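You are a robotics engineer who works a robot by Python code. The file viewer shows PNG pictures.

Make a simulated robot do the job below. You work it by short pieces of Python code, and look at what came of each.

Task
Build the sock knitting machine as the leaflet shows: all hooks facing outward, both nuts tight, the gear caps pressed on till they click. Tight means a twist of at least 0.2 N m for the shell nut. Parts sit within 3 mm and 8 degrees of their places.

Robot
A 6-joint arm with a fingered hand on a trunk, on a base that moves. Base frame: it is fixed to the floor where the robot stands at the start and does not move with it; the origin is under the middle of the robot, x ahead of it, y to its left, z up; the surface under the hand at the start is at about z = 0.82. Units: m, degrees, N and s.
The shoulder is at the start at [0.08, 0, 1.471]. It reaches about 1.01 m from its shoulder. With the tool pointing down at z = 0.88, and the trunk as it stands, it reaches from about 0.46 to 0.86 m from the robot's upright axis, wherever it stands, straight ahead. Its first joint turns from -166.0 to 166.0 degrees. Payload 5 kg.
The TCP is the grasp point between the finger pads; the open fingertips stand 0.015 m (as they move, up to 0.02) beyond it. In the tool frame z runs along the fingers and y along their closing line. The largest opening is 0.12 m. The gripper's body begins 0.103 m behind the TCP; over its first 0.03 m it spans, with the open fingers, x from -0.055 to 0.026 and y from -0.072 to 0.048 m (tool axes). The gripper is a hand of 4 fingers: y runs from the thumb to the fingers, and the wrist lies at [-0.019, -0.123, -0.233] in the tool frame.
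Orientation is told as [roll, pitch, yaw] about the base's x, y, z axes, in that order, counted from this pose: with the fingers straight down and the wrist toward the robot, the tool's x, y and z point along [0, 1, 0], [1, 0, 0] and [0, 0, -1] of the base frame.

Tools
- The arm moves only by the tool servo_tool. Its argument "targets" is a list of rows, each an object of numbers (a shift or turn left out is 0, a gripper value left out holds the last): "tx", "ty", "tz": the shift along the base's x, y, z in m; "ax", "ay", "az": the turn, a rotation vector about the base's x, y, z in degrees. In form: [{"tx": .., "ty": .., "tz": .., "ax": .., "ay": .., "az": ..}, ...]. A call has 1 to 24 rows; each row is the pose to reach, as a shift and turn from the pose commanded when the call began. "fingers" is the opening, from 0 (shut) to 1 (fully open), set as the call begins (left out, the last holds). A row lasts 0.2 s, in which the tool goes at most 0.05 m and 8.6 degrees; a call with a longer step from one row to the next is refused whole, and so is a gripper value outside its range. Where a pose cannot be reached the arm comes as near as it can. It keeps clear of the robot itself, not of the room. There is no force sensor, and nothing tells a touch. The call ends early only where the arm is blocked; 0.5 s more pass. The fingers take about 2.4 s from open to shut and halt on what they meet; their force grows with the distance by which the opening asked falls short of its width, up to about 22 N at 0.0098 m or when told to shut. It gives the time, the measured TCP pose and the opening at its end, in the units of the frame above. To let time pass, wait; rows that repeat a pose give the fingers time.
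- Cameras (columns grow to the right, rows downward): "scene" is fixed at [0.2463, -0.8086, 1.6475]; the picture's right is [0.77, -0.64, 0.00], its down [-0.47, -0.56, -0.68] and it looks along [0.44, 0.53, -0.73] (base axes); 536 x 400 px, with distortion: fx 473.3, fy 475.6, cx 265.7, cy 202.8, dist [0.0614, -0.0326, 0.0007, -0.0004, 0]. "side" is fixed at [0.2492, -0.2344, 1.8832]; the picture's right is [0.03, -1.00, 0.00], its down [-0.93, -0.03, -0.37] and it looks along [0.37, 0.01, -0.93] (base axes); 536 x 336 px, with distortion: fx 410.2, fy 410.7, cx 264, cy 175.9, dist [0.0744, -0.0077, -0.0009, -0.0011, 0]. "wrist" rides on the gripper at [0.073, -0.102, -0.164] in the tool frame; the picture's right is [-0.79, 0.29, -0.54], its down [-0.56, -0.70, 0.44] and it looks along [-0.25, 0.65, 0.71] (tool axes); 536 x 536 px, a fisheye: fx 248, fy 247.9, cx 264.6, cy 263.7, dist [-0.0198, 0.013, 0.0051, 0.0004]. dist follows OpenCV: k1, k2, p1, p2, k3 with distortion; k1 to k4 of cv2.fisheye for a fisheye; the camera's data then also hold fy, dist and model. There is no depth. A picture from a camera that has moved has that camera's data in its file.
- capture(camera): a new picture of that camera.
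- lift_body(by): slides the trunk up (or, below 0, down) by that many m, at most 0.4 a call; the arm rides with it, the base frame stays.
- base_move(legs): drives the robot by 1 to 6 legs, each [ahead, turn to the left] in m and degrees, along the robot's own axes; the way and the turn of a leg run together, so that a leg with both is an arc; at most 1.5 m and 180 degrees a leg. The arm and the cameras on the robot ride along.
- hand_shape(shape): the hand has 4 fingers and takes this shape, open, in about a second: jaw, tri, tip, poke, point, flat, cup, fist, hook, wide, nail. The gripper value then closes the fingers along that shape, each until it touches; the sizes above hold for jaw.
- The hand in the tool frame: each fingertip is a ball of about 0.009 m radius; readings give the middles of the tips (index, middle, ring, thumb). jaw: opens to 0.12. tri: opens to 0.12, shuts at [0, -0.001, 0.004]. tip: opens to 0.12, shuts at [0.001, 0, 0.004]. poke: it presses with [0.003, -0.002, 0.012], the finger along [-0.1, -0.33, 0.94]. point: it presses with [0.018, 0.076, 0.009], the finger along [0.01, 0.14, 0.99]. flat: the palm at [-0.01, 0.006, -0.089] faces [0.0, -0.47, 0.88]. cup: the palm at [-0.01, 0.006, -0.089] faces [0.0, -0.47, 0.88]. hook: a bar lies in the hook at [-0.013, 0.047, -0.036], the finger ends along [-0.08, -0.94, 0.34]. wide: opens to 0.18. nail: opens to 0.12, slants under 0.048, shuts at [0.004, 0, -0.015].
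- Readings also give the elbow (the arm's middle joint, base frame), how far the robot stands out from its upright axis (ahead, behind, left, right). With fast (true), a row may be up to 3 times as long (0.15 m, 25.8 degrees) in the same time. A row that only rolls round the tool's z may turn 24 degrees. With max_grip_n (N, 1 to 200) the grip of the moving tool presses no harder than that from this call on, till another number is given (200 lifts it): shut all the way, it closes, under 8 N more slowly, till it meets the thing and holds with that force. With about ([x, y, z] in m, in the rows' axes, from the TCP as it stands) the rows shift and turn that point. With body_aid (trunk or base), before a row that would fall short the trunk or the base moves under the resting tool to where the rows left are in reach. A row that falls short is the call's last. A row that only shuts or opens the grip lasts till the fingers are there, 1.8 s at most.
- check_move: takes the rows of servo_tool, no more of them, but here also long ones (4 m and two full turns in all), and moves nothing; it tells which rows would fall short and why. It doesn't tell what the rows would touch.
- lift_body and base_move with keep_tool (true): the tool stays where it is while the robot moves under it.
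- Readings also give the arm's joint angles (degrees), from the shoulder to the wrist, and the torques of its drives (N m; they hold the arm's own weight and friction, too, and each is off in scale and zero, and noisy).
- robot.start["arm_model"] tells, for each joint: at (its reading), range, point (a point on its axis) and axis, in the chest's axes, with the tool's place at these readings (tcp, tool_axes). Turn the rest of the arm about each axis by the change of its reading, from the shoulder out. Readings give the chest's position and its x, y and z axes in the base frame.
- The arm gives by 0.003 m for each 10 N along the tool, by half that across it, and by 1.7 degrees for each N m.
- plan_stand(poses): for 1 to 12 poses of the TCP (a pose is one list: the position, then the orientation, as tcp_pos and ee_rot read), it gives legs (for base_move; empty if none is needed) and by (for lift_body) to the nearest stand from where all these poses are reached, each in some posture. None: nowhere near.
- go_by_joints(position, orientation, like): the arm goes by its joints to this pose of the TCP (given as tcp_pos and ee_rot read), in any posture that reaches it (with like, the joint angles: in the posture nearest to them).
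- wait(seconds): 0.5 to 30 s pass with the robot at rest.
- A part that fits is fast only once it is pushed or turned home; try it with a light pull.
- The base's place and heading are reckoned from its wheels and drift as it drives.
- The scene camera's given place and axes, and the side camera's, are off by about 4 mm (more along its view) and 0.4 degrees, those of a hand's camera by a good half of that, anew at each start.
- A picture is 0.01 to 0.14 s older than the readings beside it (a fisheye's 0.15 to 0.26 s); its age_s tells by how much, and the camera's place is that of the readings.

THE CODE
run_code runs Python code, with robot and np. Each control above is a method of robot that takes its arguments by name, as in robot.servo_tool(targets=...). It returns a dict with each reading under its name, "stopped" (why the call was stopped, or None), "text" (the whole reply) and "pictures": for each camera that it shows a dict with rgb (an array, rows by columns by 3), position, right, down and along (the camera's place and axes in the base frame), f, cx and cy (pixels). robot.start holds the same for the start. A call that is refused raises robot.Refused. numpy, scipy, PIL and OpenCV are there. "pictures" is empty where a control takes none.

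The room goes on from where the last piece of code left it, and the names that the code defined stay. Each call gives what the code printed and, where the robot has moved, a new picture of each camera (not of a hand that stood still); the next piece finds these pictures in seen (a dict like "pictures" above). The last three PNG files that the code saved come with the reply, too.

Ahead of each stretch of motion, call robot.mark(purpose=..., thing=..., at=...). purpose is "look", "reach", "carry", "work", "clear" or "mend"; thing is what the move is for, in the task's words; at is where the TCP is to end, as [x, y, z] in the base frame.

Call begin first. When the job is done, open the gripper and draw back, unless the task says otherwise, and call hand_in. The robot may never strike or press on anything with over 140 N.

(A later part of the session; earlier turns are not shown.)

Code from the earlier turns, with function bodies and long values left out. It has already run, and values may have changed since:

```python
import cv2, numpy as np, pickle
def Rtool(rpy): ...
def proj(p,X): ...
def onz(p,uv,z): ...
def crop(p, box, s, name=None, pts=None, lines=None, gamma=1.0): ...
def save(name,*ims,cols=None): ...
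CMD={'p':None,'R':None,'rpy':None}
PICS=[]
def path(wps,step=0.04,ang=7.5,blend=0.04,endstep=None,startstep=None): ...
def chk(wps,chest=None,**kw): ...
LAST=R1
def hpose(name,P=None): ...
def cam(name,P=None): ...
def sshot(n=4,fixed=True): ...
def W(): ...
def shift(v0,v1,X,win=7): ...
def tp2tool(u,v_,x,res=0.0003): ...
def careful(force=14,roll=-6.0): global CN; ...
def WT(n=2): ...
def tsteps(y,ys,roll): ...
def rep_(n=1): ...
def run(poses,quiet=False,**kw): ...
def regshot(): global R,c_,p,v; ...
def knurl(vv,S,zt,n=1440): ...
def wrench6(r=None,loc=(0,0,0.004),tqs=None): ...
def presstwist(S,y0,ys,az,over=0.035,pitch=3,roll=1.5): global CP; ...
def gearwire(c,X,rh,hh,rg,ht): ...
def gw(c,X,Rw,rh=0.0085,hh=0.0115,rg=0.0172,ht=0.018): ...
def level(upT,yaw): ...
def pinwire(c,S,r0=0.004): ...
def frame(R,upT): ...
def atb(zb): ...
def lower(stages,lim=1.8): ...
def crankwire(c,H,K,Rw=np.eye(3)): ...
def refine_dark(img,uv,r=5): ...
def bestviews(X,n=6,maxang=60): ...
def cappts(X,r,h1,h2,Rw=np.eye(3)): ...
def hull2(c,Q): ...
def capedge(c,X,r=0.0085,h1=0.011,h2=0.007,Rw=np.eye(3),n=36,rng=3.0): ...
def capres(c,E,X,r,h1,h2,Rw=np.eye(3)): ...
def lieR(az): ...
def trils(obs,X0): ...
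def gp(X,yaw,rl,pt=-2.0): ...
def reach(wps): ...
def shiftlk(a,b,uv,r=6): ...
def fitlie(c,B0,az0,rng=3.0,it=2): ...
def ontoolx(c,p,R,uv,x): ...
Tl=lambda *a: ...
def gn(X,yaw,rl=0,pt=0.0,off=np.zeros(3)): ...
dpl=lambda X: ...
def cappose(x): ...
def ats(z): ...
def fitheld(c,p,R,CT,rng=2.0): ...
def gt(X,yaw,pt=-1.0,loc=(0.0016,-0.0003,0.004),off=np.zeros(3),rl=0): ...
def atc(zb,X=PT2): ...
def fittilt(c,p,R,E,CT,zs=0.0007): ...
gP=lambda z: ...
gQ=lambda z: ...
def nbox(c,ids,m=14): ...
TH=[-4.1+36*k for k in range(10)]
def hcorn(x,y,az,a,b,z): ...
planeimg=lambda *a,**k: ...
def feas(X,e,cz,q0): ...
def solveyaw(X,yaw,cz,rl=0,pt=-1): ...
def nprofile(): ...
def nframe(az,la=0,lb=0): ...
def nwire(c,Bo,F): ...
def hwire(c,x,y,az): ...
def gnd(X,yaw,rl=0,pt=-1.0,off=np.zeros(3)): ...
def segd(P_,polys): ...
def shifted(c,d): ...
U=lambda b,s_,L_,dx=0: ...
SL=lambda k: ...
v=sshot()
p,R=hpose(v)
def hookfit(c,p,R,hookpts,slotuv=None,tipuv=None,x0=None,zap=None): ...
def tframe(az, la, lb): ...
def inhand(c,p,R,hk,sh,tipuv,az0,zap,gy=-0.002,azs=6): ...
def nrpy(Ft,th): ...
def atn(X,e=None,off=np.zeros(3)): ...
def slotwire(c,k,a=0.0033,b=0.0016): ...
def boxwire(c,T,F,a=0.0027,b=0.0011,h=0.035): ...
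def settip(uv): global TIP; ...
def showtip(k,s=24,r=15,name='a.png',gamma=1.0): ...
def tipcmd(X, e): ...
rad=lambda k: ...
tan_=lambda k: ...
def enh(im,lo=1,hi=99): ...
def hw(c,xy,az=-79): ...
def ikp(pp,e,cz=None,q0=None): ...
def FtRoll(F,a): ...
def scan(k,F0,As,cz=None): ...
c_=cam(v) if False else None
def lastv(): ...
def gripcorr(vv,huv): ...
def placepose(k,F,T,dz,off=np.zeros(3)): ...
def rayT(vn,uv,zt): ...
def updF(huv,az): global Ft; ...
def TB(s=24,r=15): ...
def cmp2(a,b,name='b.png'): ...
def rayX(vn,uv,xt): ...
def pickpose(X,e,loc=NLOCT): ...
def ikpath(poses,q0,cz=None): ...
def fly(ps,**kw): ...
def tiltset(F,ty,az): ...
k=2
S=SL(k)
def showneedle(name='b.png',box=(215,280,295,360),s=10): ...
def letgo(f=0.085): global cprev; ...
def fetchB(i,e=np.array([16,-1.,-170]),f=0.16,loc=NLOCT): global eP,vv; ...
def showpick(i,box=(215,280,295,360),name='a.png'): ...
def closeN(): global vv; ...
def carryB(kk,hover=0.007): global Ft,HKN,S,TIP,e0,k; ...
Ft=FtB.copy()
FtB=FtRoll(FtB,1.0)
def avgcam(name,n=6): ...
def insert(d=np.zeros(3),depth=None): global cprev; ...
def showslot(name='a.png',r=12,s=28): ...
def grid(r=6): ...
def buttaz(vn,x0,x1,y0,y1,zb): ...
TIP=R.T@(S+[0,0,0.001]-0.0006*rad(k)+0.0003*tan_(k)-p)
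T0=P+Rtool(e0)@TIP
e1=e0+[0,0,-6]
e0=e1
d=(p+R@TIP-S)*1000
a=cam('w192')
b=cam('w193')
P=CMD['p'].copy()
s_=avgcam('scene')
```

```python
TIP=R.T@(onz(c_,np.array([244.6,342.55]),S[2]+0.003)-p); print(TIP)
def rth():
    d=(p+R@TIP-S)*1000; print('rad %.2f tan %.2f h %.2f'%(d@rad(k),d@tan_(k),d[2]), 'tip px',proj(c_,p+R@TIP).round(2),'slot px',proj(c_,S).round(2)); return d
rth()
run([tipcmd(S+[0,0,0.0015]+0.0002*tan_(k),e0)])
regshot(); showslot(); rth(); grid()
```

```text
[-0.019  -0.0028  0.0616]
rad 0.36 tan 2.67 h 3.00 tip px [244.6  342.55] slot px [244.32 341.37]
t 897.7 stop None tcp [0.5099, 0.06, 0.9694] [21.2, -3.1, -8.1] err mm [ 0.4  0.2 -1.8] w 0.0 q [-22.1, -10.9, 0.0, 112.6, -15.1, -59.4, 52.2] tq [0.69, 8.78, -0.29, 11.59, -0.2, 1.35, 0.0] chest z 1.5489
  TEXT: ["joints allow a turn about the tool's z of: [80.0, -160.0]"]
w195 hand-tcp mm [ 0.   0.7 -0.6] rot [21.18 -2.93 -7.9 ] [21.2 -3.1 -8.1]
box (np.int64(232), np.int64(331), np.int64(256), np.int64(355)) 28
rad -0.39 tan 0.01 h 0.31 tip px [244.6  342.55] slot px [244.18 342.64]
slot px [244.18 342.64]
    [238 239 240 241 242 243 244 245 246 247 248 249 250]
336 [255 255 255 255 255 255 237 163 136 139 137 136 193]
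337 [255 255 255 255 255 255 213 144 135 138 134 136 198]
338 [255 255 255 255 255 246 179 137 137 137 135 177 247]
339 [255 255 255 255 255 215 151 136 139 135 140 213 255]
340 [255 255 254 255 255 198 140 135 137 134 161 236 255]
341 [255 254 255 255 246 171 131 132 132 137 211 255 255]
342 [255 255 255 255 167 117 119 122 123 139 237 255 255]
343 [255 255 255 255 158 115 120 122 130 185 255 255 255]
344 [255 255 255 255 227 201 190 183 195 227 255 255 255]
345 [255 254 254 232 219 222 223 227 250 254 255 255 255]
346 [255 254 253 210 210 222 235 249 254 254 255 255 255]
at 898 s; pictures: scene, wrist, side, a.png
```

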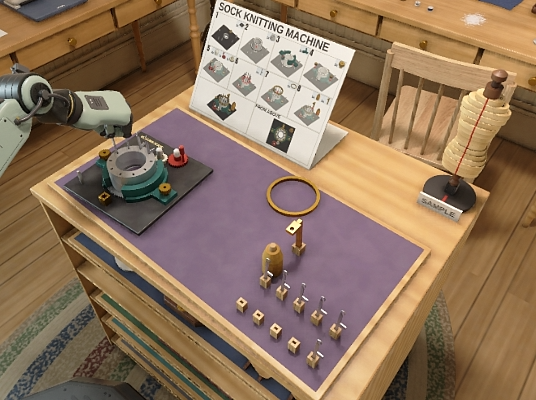

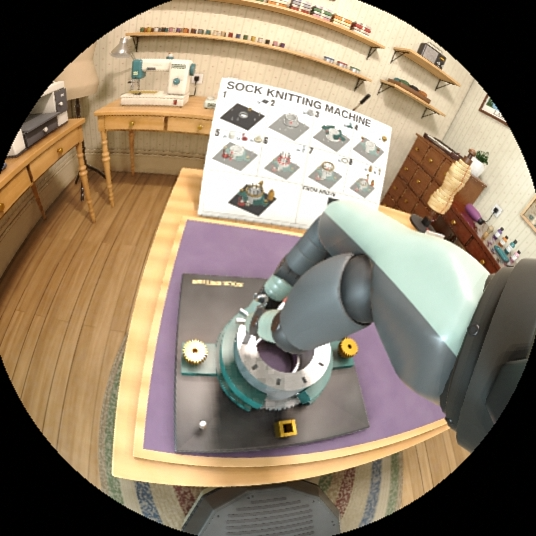

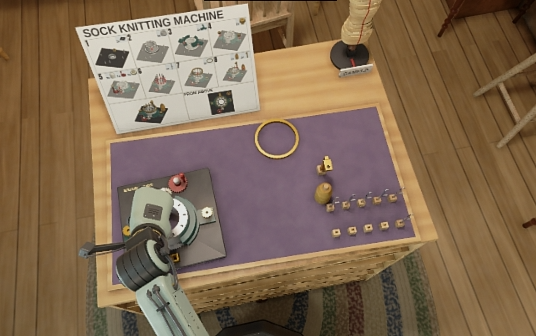

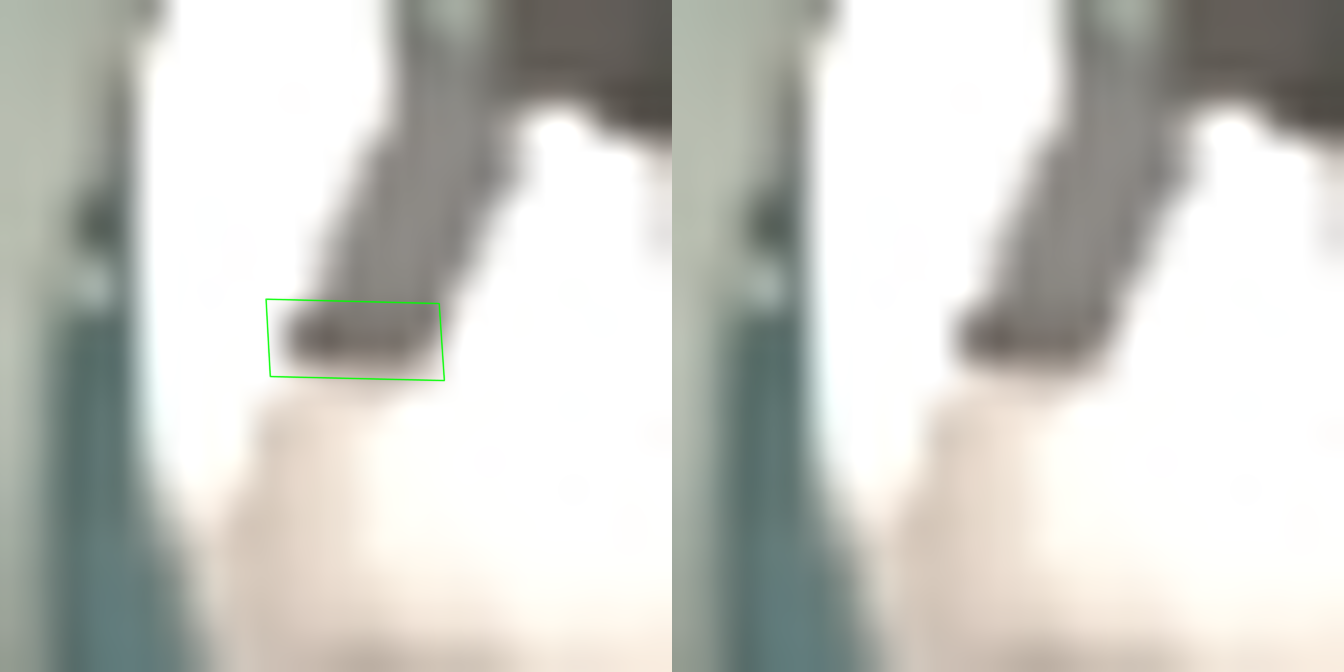

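```python
robot.mark(purpose='carry',thing='needle',at=(CMD['p']-[0,0,0.008]).round(3).tolist())
cprev=c_
P=CMD['p'].copy()+0.0004*rad(k)
run([(P+[0,0,-0.0005],e0),(P+[0,0,-0.0015],e0),(P+[0,0,-0.0035],e0)])
regshot(); cmp2(cprev,c_); showslot(); rth(); print(LAST['fingertips'],W())
```

```text
t 899.1 stop None tcp [0.5106, 0.0606, 0.9649] [21.2, -3.1, -8.1] err mm [ 1.2  0.4 -2.8] w 0.0 q [-22.2, -10.8, 0.0, 111.9, -15.3, -58.8, 52.5] tq [0.09, 9.01, -0.15, 11.52, -0.23, 1.35, 0.09] chest z 1.5489
  TEXT: ["joints allow a turn about the tool's z of: [80.0, -170.0]"]
w196 hand-tcp mm [-1.3 -1.9  1.8] rot [21.15 -2.99 -7.96] [21.2 -3.1 -8.1]
box (np.int64(233), np.int64(330), np.int64(257), np.int64(354)) 28
rad 0.19 tan -0.84 h -3.37 tip px [244.6  342.55] slot px [245.37 342.04]
[[0.0024, 0.0055, 0.0053], [-0.0112, -0.004, -0.0653], [-0.033, -0.0073, -0.074], [0.0003, -0.0071, 0.0026]] [-1.05 -2.35  5.07  0.27]
at 900 s; pictures: scene, wrist, side, b.png, a.png
```

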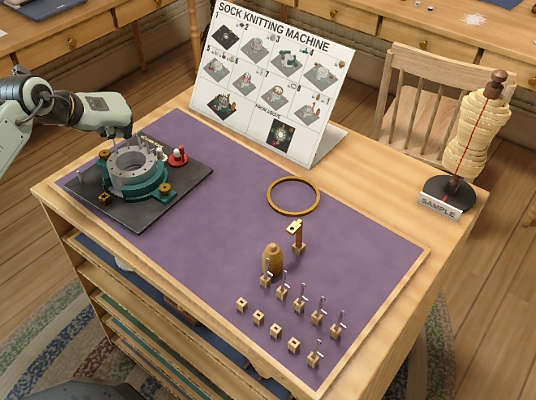

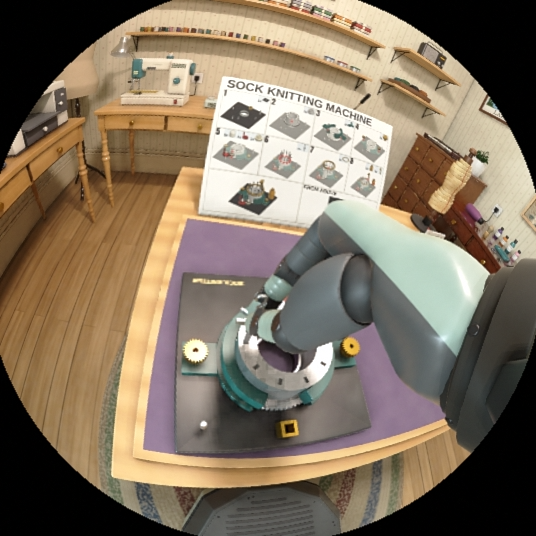

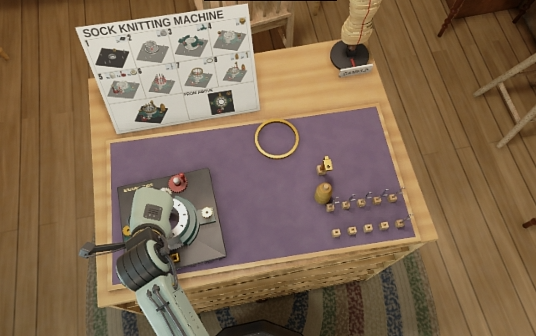

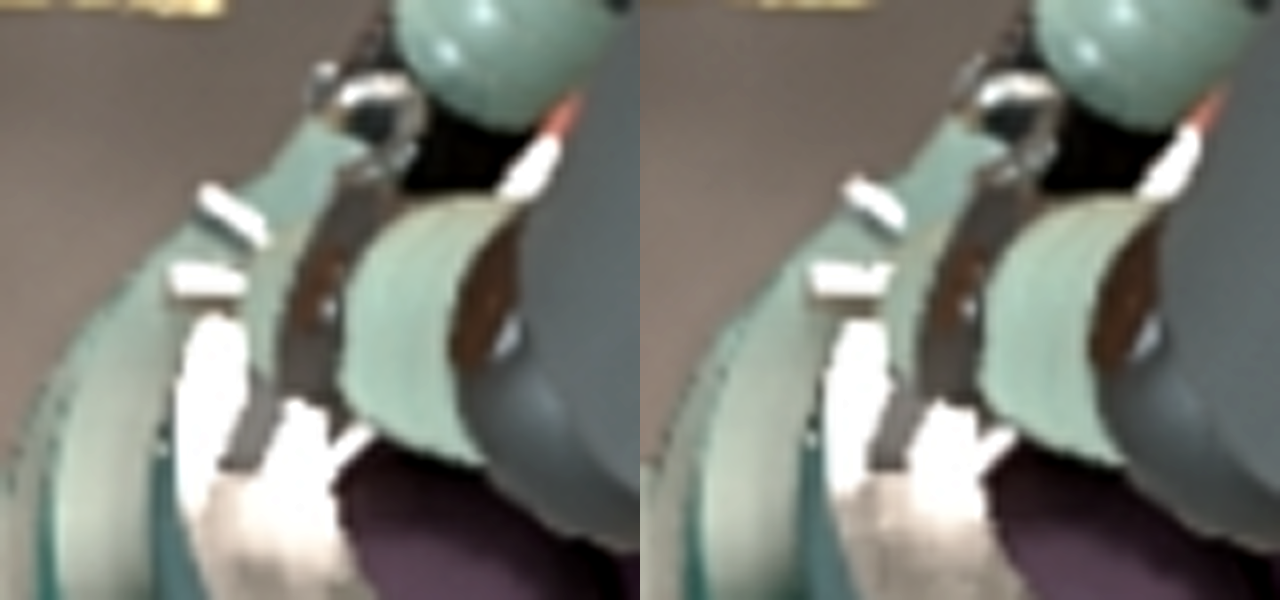

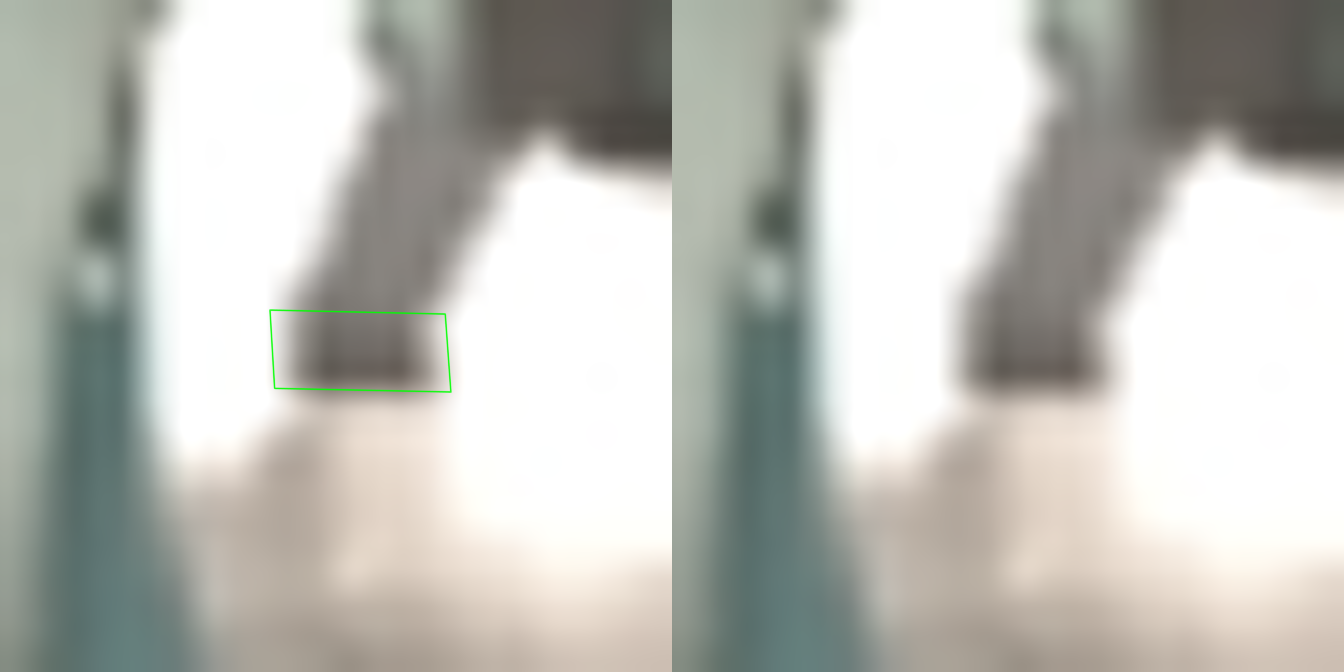

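```python
P=CMD['p'].copy()+0.0005*tan_(k)
run([(P+[0,0,-0.0035],e0)])
regshot(); rth(); print(LAST['fingertips'],W())
if abs(W()[2]-5.0)<2.5: letgo(0.075)
```

```text
t 900.1 stop None tcp [0.5095, 0.0601, 0.9628] [21.2, -3.1, -8.1] err mm [ 0.6 -0.  -1.4] w 0.0 q [-22.1, -11.0, 0.0, 111.5, -15.4, -58.3, 52.6] tq [0.79, 8.17, -0.28, 11.43, -0.23, 1.36, 0.03] chest z 1.5489
  TEXT: ["joints allow a turn about the tool's z of: [90.0, -170.0]"]
w197 hand-tcp mm [-0.6 -1.2  0.1] rot [21.09 -3.03 -8.02] [21.2 -3.1 -8.1]
rad -0.17 tan 0.21 h -5.74 tip px [244.6  342.55] slot px [245.36 340.23]
[[0.0024, 0.0055, 0.0053], [-0.0112, -0.004, -0.0653], [-0.033, -0.0073, -0.074], [0.0003, -0.0071, 0.0026]] [-1.13 -2.54  5.48  0.24]
t 902.2 stop None tcp [0.5099, 0.0603, 0.9608] [21.2, -3.1, -8.1] err mm [ 1.   0.2 -2.4] w 0.0098 q [-22.1, -11.0, 0.0, 111.3, -15.4, -58.1, 52.7] tq [0.33, 8.49, -0.12, 11.46, -0.21, 1.26, -0.01] chest z 1.5489
  TEXT: ["joints allow a turn about the tool's z of: [90.0, -170.0]"]
w198 hand-tcp mm [-1.9  0.2  0.7] rot [21.18 -3.04 -7.98] [21.2 -3.1 -8.1]
at 903 s; pictures: scene, wrist, side, b.png
```

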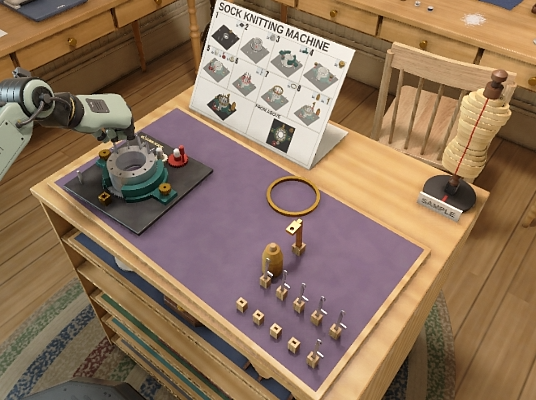

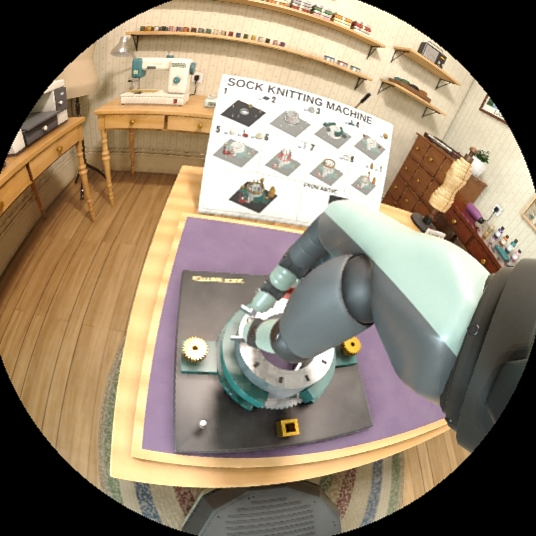

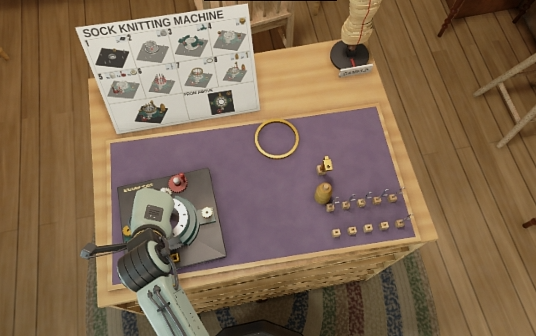

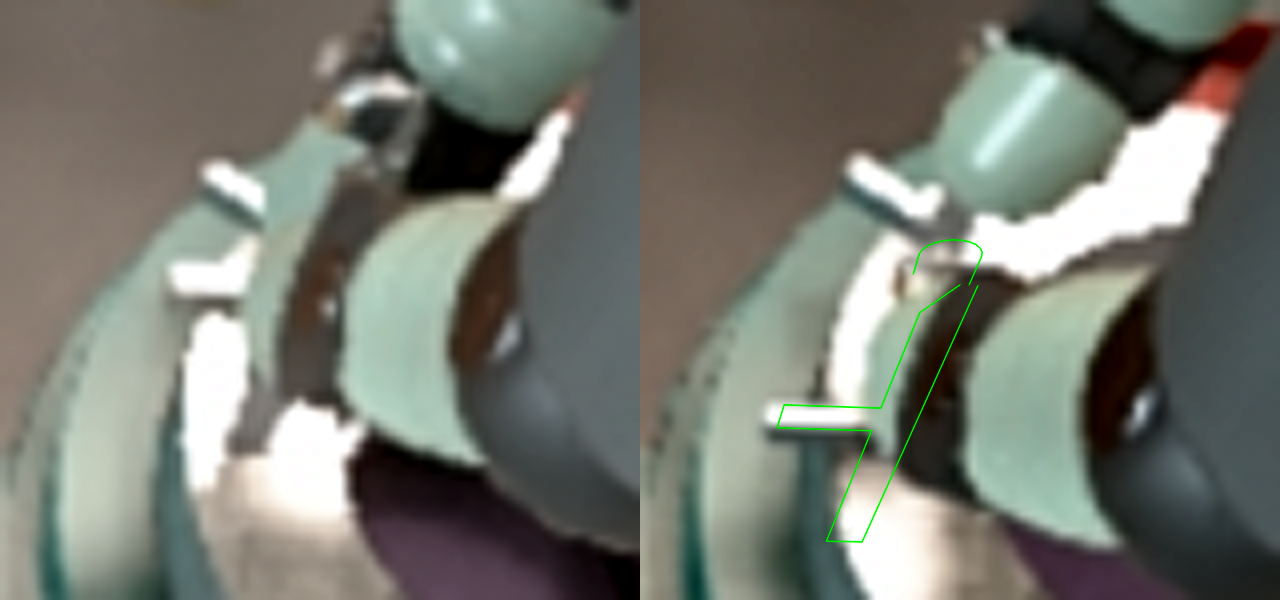

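```python
AZB=-9
FtB=tiltset(FtRoll(FtB,0),0.01,AZB); TIPB=np.array([-0.0215,-0.0020,0.0675]); print(FtB,nrpy(FtB,TH[4]))
fetchB(4)
```

```text
[[ 0.9192 -0.156   0.3616]
 [-0.1712 -0.9852  0.01  ]
 [ 0.3546 -0.0711 -0.9323]] [21.1966 -0.573  40.0434]
rows 24 max ik err 0.0 qmin [ -22.  -13.    0.   31.  -42. -105.   52.] qmax [ 40.  41.   0. 120. -15. -61. 152.] max dq 11.8
t 908.6 stop None tcp [0.5412, -0.5766, 0.9044] [16.1, -0.8, -170.3] err mm [ 0.2 -1.1 -0.9] w 0.0187 q [40.0, 41.1, 0.0, 29.5, -33.3, -94.9, 152.7] tq [0.63, 27.18, 0.02, 7.9, -0.67, -0.87, 0.04] chest z 1.5506
  TEXT: ["joints allow a turn about the tool's z of: [10.0, -280.0]"]
w199 hand-tcp mm [-0.6  0.3 -0.2] rot [  15.95   -0.83 -170.22] [  16.1   -0.8 -170.3]
grip pt - XG mm [-0.1 -0.8  1.2]
at 909 s; pictures: scene, wrist, side, a.png
```

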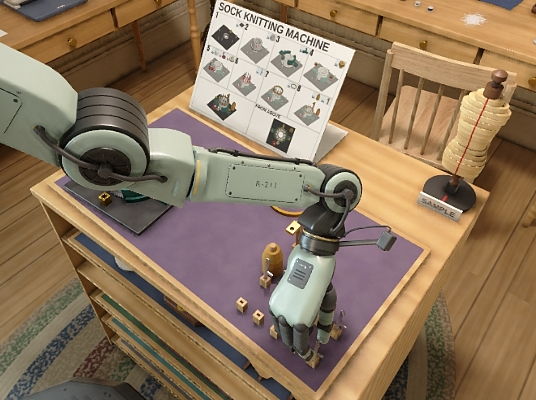

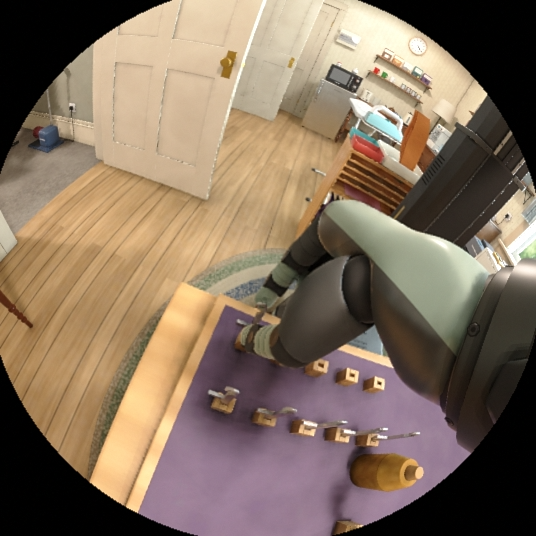

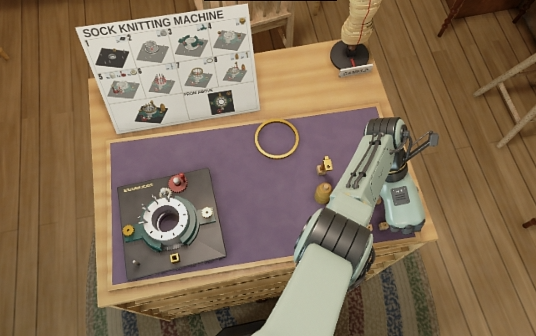

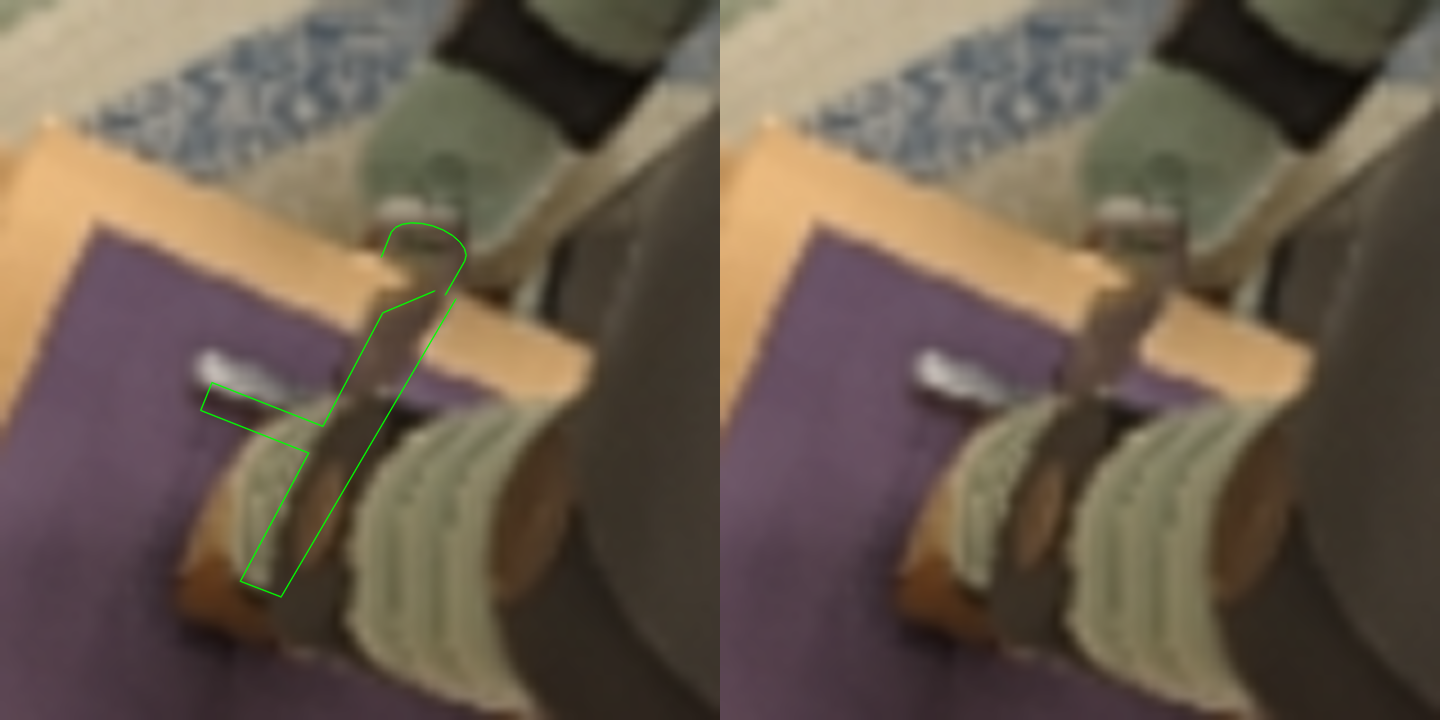

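```python
closeN(); carryB(4,hover=0.015); print(LAST['fingertips'])
```

```text
w 0.0
rows 30 max ik err 0.0 qmin [  -1.  -20.    0.   52.  -42. -104.  -18.] qmax [ 39.  33.   0. 127.  33. -65. 141.] max dq 9.7
t 915.9 stop None tcp [0.5125, -0.2418, 0.9967] [18.0, -0.7, -58.9] err mm [  21.6 -288.8    6.4] w 0.0 q [9.4, -16.9, 0.0, 123.5, -26.3, -74.6, 67.9] tq [0.93, 4.66, -0.13, 11.05, -0.52, 1.02, 0.06] chest z 1.5512
  TEXT: ["out of reach, approached as far as the arm can: row 10 (row 10: the arm would meet the robot's body; short by 0.017 m and 5.0 degrees)", "joints allow a turn about the tool's z of: [50.0, 0.0]"]
time_s: 915.9
tcp_pos: [0.5125, -0.2418, 0.9967]
ee_rot: [18.0, -0.7, -58.9]
grip_width: 0.0
shape: tip
fingertips: [[0.0027, 0.0071, 0.0056], [-0.0106, -0.0024, -0.0647], [-0.0336, -0.0066, -0.0739], [-0.0001, -0.0101, 0.0043]]
joint angles: [9.4, -16.9, 0.0, 123.5, -26.3, -74.6, 67.9]
joint torques: [0.93, 4.66, -0.13, 11.05, -0.52, 1.02, 0.06]
elbow: [0.0352, -0.2, 1.1461]
out of reach, approached as far as the arm can: row 10 (row 10: the arm would meet the robot's body; short by 0.017 m and 5.0 degrees)
joints allow a turn about the tool's z of: [50.0, 0.0]
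trunk travel left (down, up): [-0.83, 0.01]
robot x, y, heading: [0.0364, -0.2107, 12.5]
stands out: [0.476, 0.296, 0.338, 0.338]
chest position: [0.0358, -0.2116, 1.5512]
chest axes: [[0.9754, 0.2204, -0.0002], [-0.2204, 0.9754, 0.0002], [0.0002, -0.0001, 1.0]]
Traceback (most recent call last):
  File "code323", line 1, in <module>
    closeN(); carryB(4,hover=0.015); print(LAST['fingertips'])
              ~~~~~~^^^^^^^^^^^^^^^
  File "code302", line 18, in carryB
    if m: run(ps[:max(m,4)],quiet=True); run(ps[max(m,4):])
                                         ~~~^^^^^^^^^^^^^^^
  File "code141", line 8, in run
    print(r['text']); raise RuntimeError('move ended short')
                      ^^^^^^^^^^^^^^^^^^^^^^^^^^^^^^^^^^^^^^
RuntimeError: move ended short
at 916 s; pictures: scene, wrist, side
```

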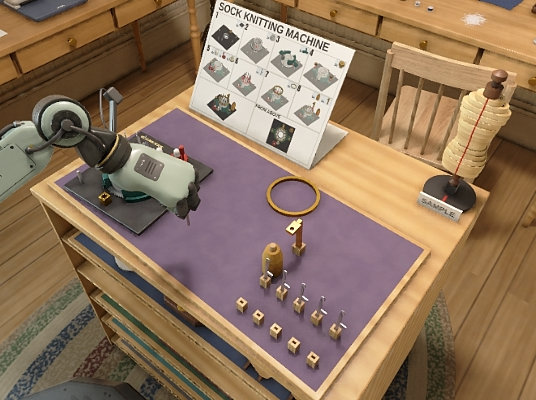

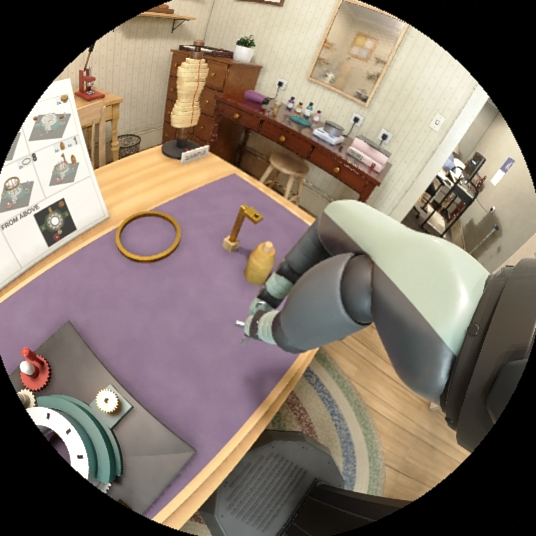

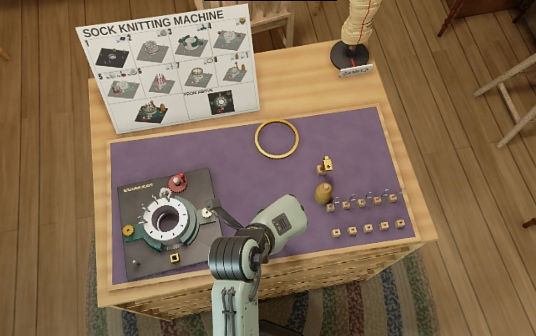

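```python
CMD['p']=np.array(LAST['tcp_pos'])+[0,0,0.002]; CMD['rpy']=np.array(LAST['ee_rot'],float)
Q,e0=placepose(k,Ft,TIP,0.015); print(Q,e0)
kw=dict(step=0.04,ang=7.5,blend=0.03,endstep=0.008,startstep=0.02)
for xm in [0.55,0.58]:
    wps=[(np.array([xm,-0.13,1.0]),[20,-1,-15]),(Q+[0.01,-0.05,0.012],e0+[0,0,-8]),(Q+[0,0,0.006],e0),(Q,e0)]
    chk(wps,**kw); ps=path(wps,**kw); print(reach(ps+[(Q-[0,0,0.025],e0)]))
for kk in [4,5]:
    Q_,e_=placepose(kk,Ft,TIP,0.015); print(kk,ikp(Q_,e_)[0].round(0),ikp(Q_-[0,0,0.025],e_)[0].round(0))
sshot(); vv=lastv(); c_=cam(vv); p,R=hpose(vv); v=vv
showtip(k,name='a.png'); showneedle()
```

```text
[0.4909 0.047  0.9903] [21.1966 -0.573  40.0434]
rows 15 max ik err 0.0 qmin [ -1. -17.   0. 109. -23. -80. -18.] qmax [ 12.  -3.   0. 124.  33. -65.  63.] max dq 8.3
would fall short: row 1, 2, 3, 4, 5, 6, 7, 8, 9, 10, 11, 12, 13, 14, 1
rows 15 max ik err 0.0 qmin [ -1. -16.   0. 109. -23. -80. -18.] qmax [ 12.  -3.   0. 123.  33. -66.  63.] max dq 8.2
ok
4 [ -1.  -3.   0. 109.  33. -79. -18.] [ -1.  -3.   0. 105.  33. -75. -20.]
5 [   3.    9.    0.   95.   43. -102.  -49.] [  3.   9.   0.  91.  43. -99. -52.]
w200 hand-tcp mm [-0.8 -0.7 -1.4] rot [ 17.92  -0.54 -58.86] [ 18.   -0.8 -59. ]
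box (232, 329, 262, 359) x 24 tip-slot [  24.8 -290.3   21. ]
at 916 s; pictures: scene, wrist, side, a.png, b.png
```

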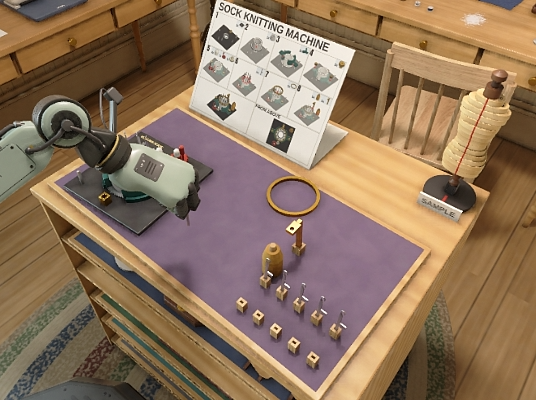

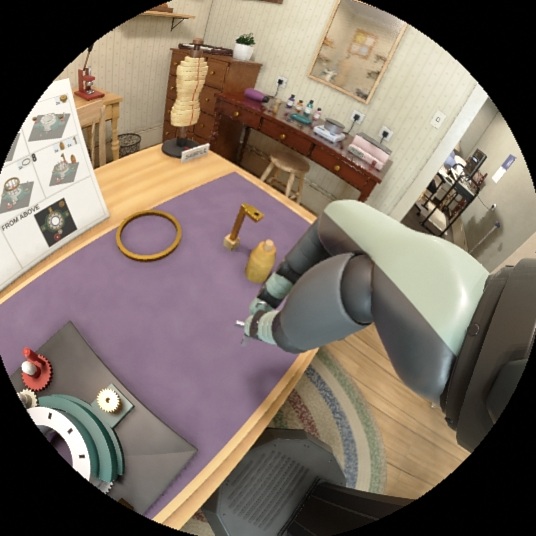

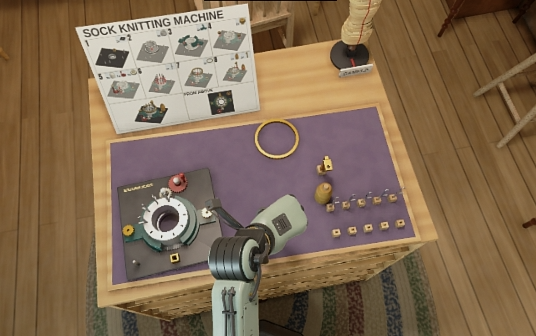

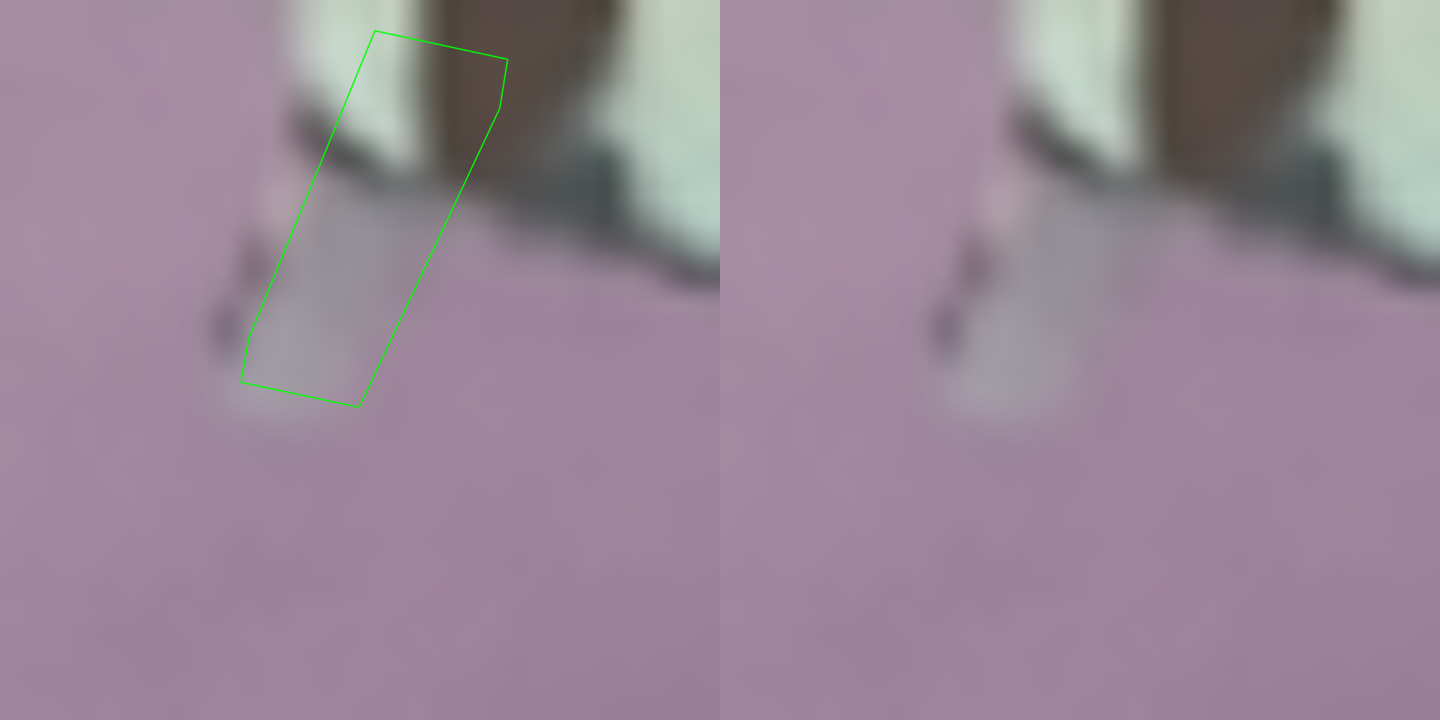

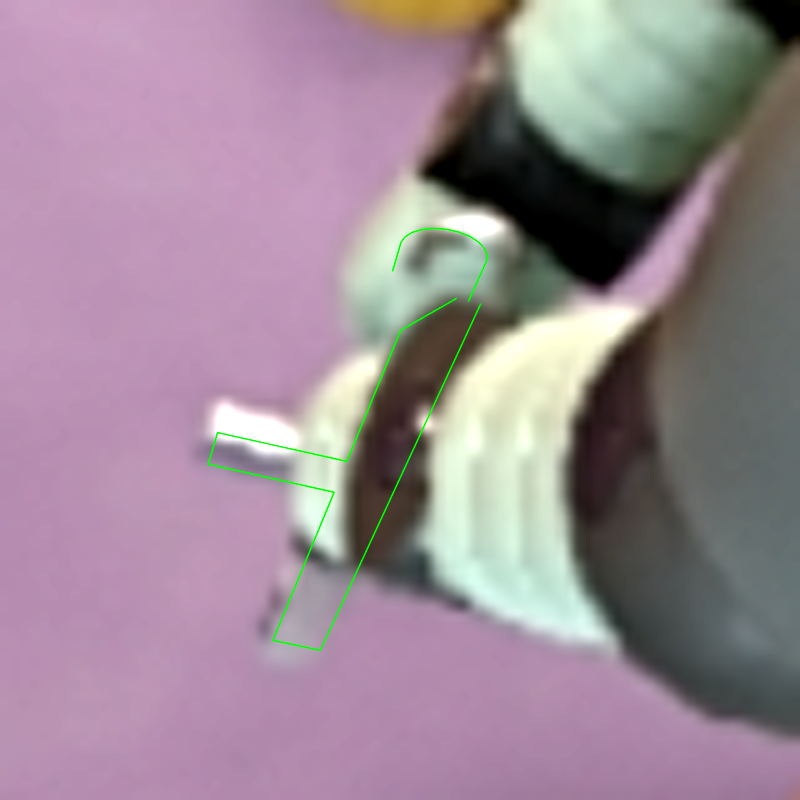

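```python
settip(U((232,329,262,359),24,[(285,398)])[0])
HKN=np.array([0.0032,0.0,0.0900]); HKB=HKN.copy()
updF(U((215,280,295,360),10,[(455,222)])[0],AZB); showneedle('c.png')
Q,e0=placepose(k,Ft,TIP,0.013); print(Q,e0)
wps=[(np.array([0.58,-0.13,1.0]),[20,-1,-15]),(Q+[0.01,-0.05,0.012],e0+[0,0,-8]),(Q+[0,0,0.006],e0),(Q,e0)]
fly(path(wps,**kw))
regshot(); showtip(k,name='a.png'); rth(); print(LAST['fingertips'])
```

```text
tip moved [ 0.4 -1.5  0.1] tip-slot [  24.3 -288.8   21. ]
up in tool [ 0.3431  0.0423 -0.9383] rpy [20.08 -2.43 39.48]
[0.4896 0.0472 0.9884] [20.0849 -2.426  39.476 ]
t 919.8 stop None tcp [0.4876, 0.0482, 0.9858] [19.9, -2.8, 39.4] err mm [-2.   1.  -2.6] w 0.0 q [-1.2, -4.8, 0.0, 109.8, 32.4, -75.2, -19.1] tq [0.39, 11.49, -0.2, 10.36, 1.03, 0.9, 0.03] chest z 1.5509
  TEXT: ["joints allow a turn about the tool's z of: [100.0, -90.0]"]
w201 hand-tcp mm [-0.9 -1.5  0.3] rot [19.85 -2.54 39.43] [20.  -2.8 39.4]
box (231, 330, 261, 360) x 24 tip-slot [-0.1  0.1 10.4]
rad 0.20 tan -0.02 h 10.40 tip px [243.4 345.1] slot px [241.85 348.53]
[[0.0027, 0.0071, 0.0056], [-0.0106, -0.0024, -0.0647], [-0.0336, -0.0066, -0.0739], [-0.0001, -0.0101, 0.0043]]
at 920 s; pictures: scene, wrist, side, c.png, a.png
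```

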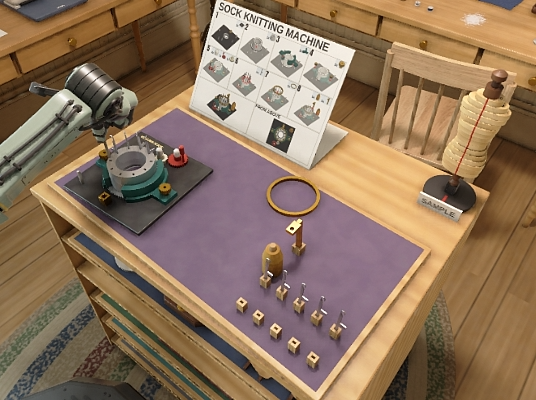

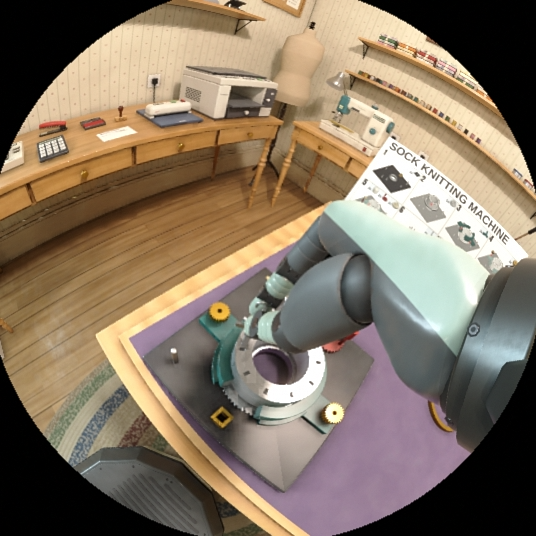

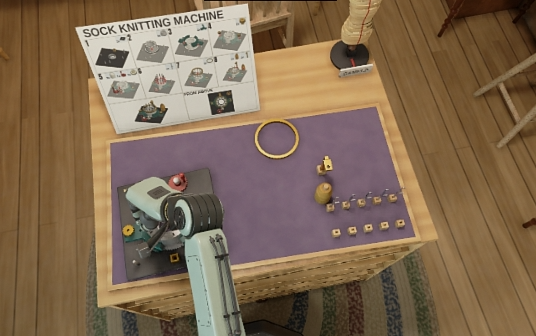

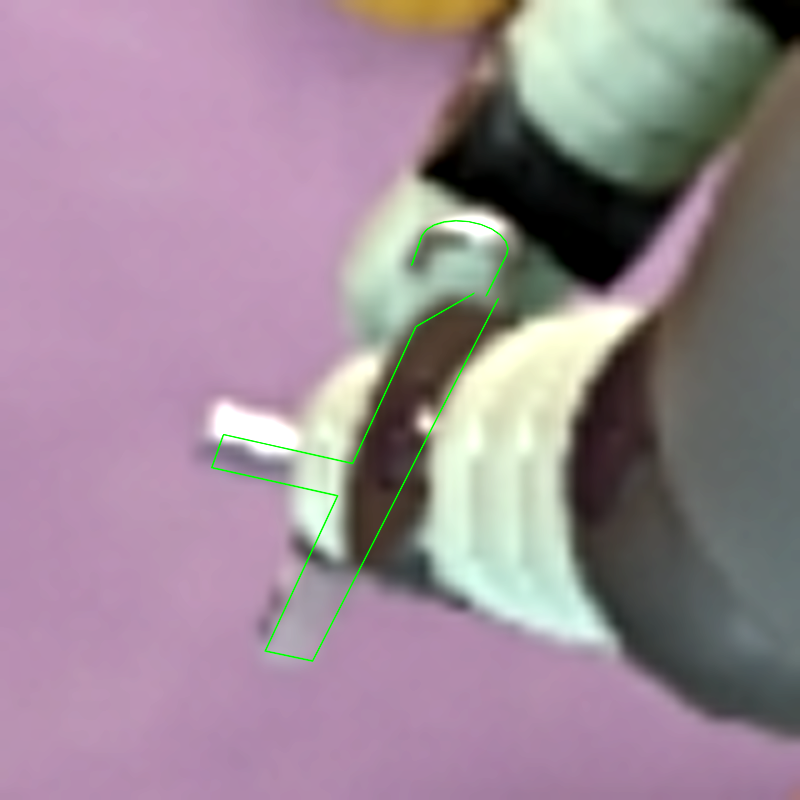

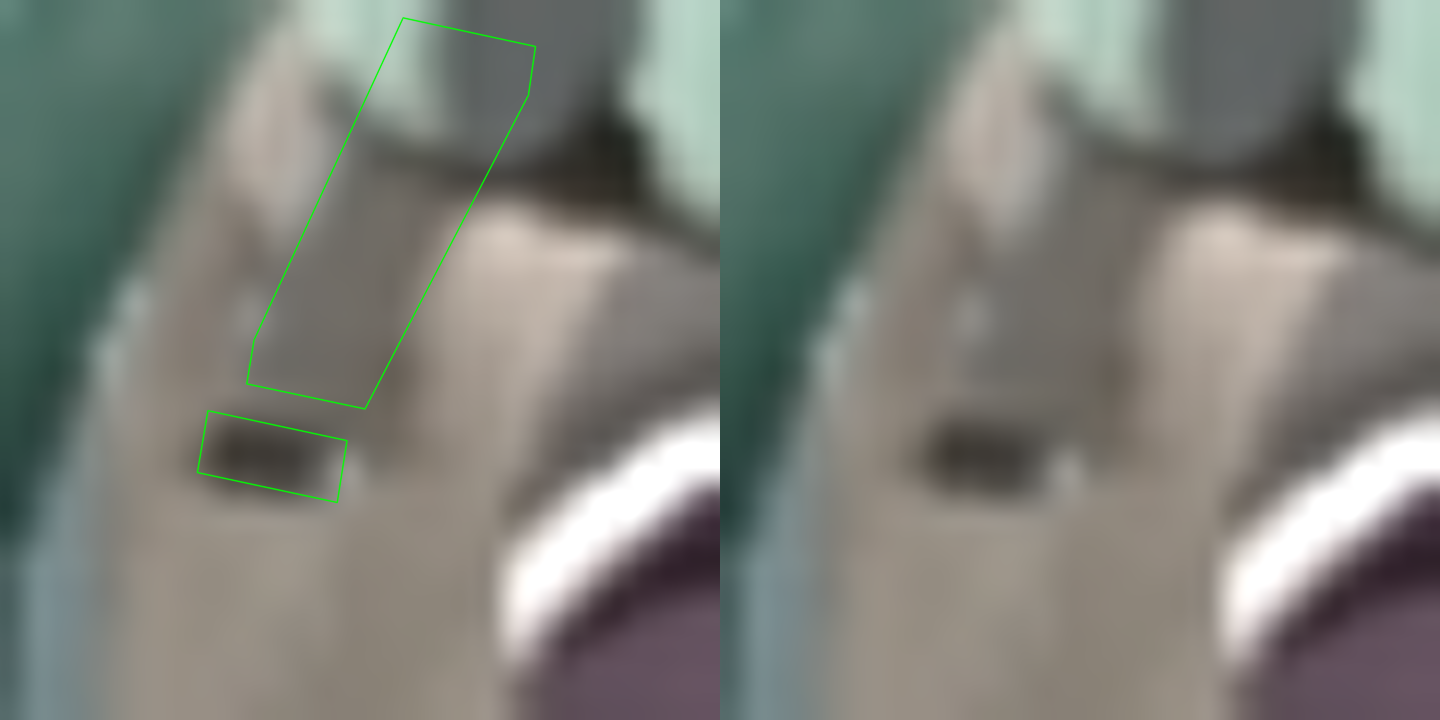

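```python
cprev=cam('w200')
def near(h=0.001,t=0.0002,r=0.0):
    a=tipcmd(S+[0,0,h]+t*tan_(k)+r*rad(k),e0); d=a[0]-CMD['p']
    run([(a[0]+[0,0,min(0.003,max(-d[2],0)*0.4)],a[1]),a] if d[2]<-0.003 else [a],quiet=True)
    regshot(); return rth()
near(); showtip(k,name='a.png'); cmp2(cprev,c_); print(LAST['fingertips'],W())
```

```text
w202 hand-tcp mm [-0.7  0.1 -0.3] rot [19.93 -2.62 39.47] [19.8 -2.8 39.2]
rad 0.05 tan -0.52 h 0.68 tip px [243.4 345.1] slot px [243.26 345.77]
box (231, 330, 261, 360) x 24 tip-slot [0.3 0.4 0.7]
[[0.0027, 0.0071, 0.0056], [-0.0106, -0.0024, -0.0647], [-0.0336, -0.0066, -0.0739], [-0.0001, -0.0101, 0.0043]] [ 0.69  0.2  -4.01  0.03]
at 921 s; pictures: scene, wrist, side, a.png, b.png
```

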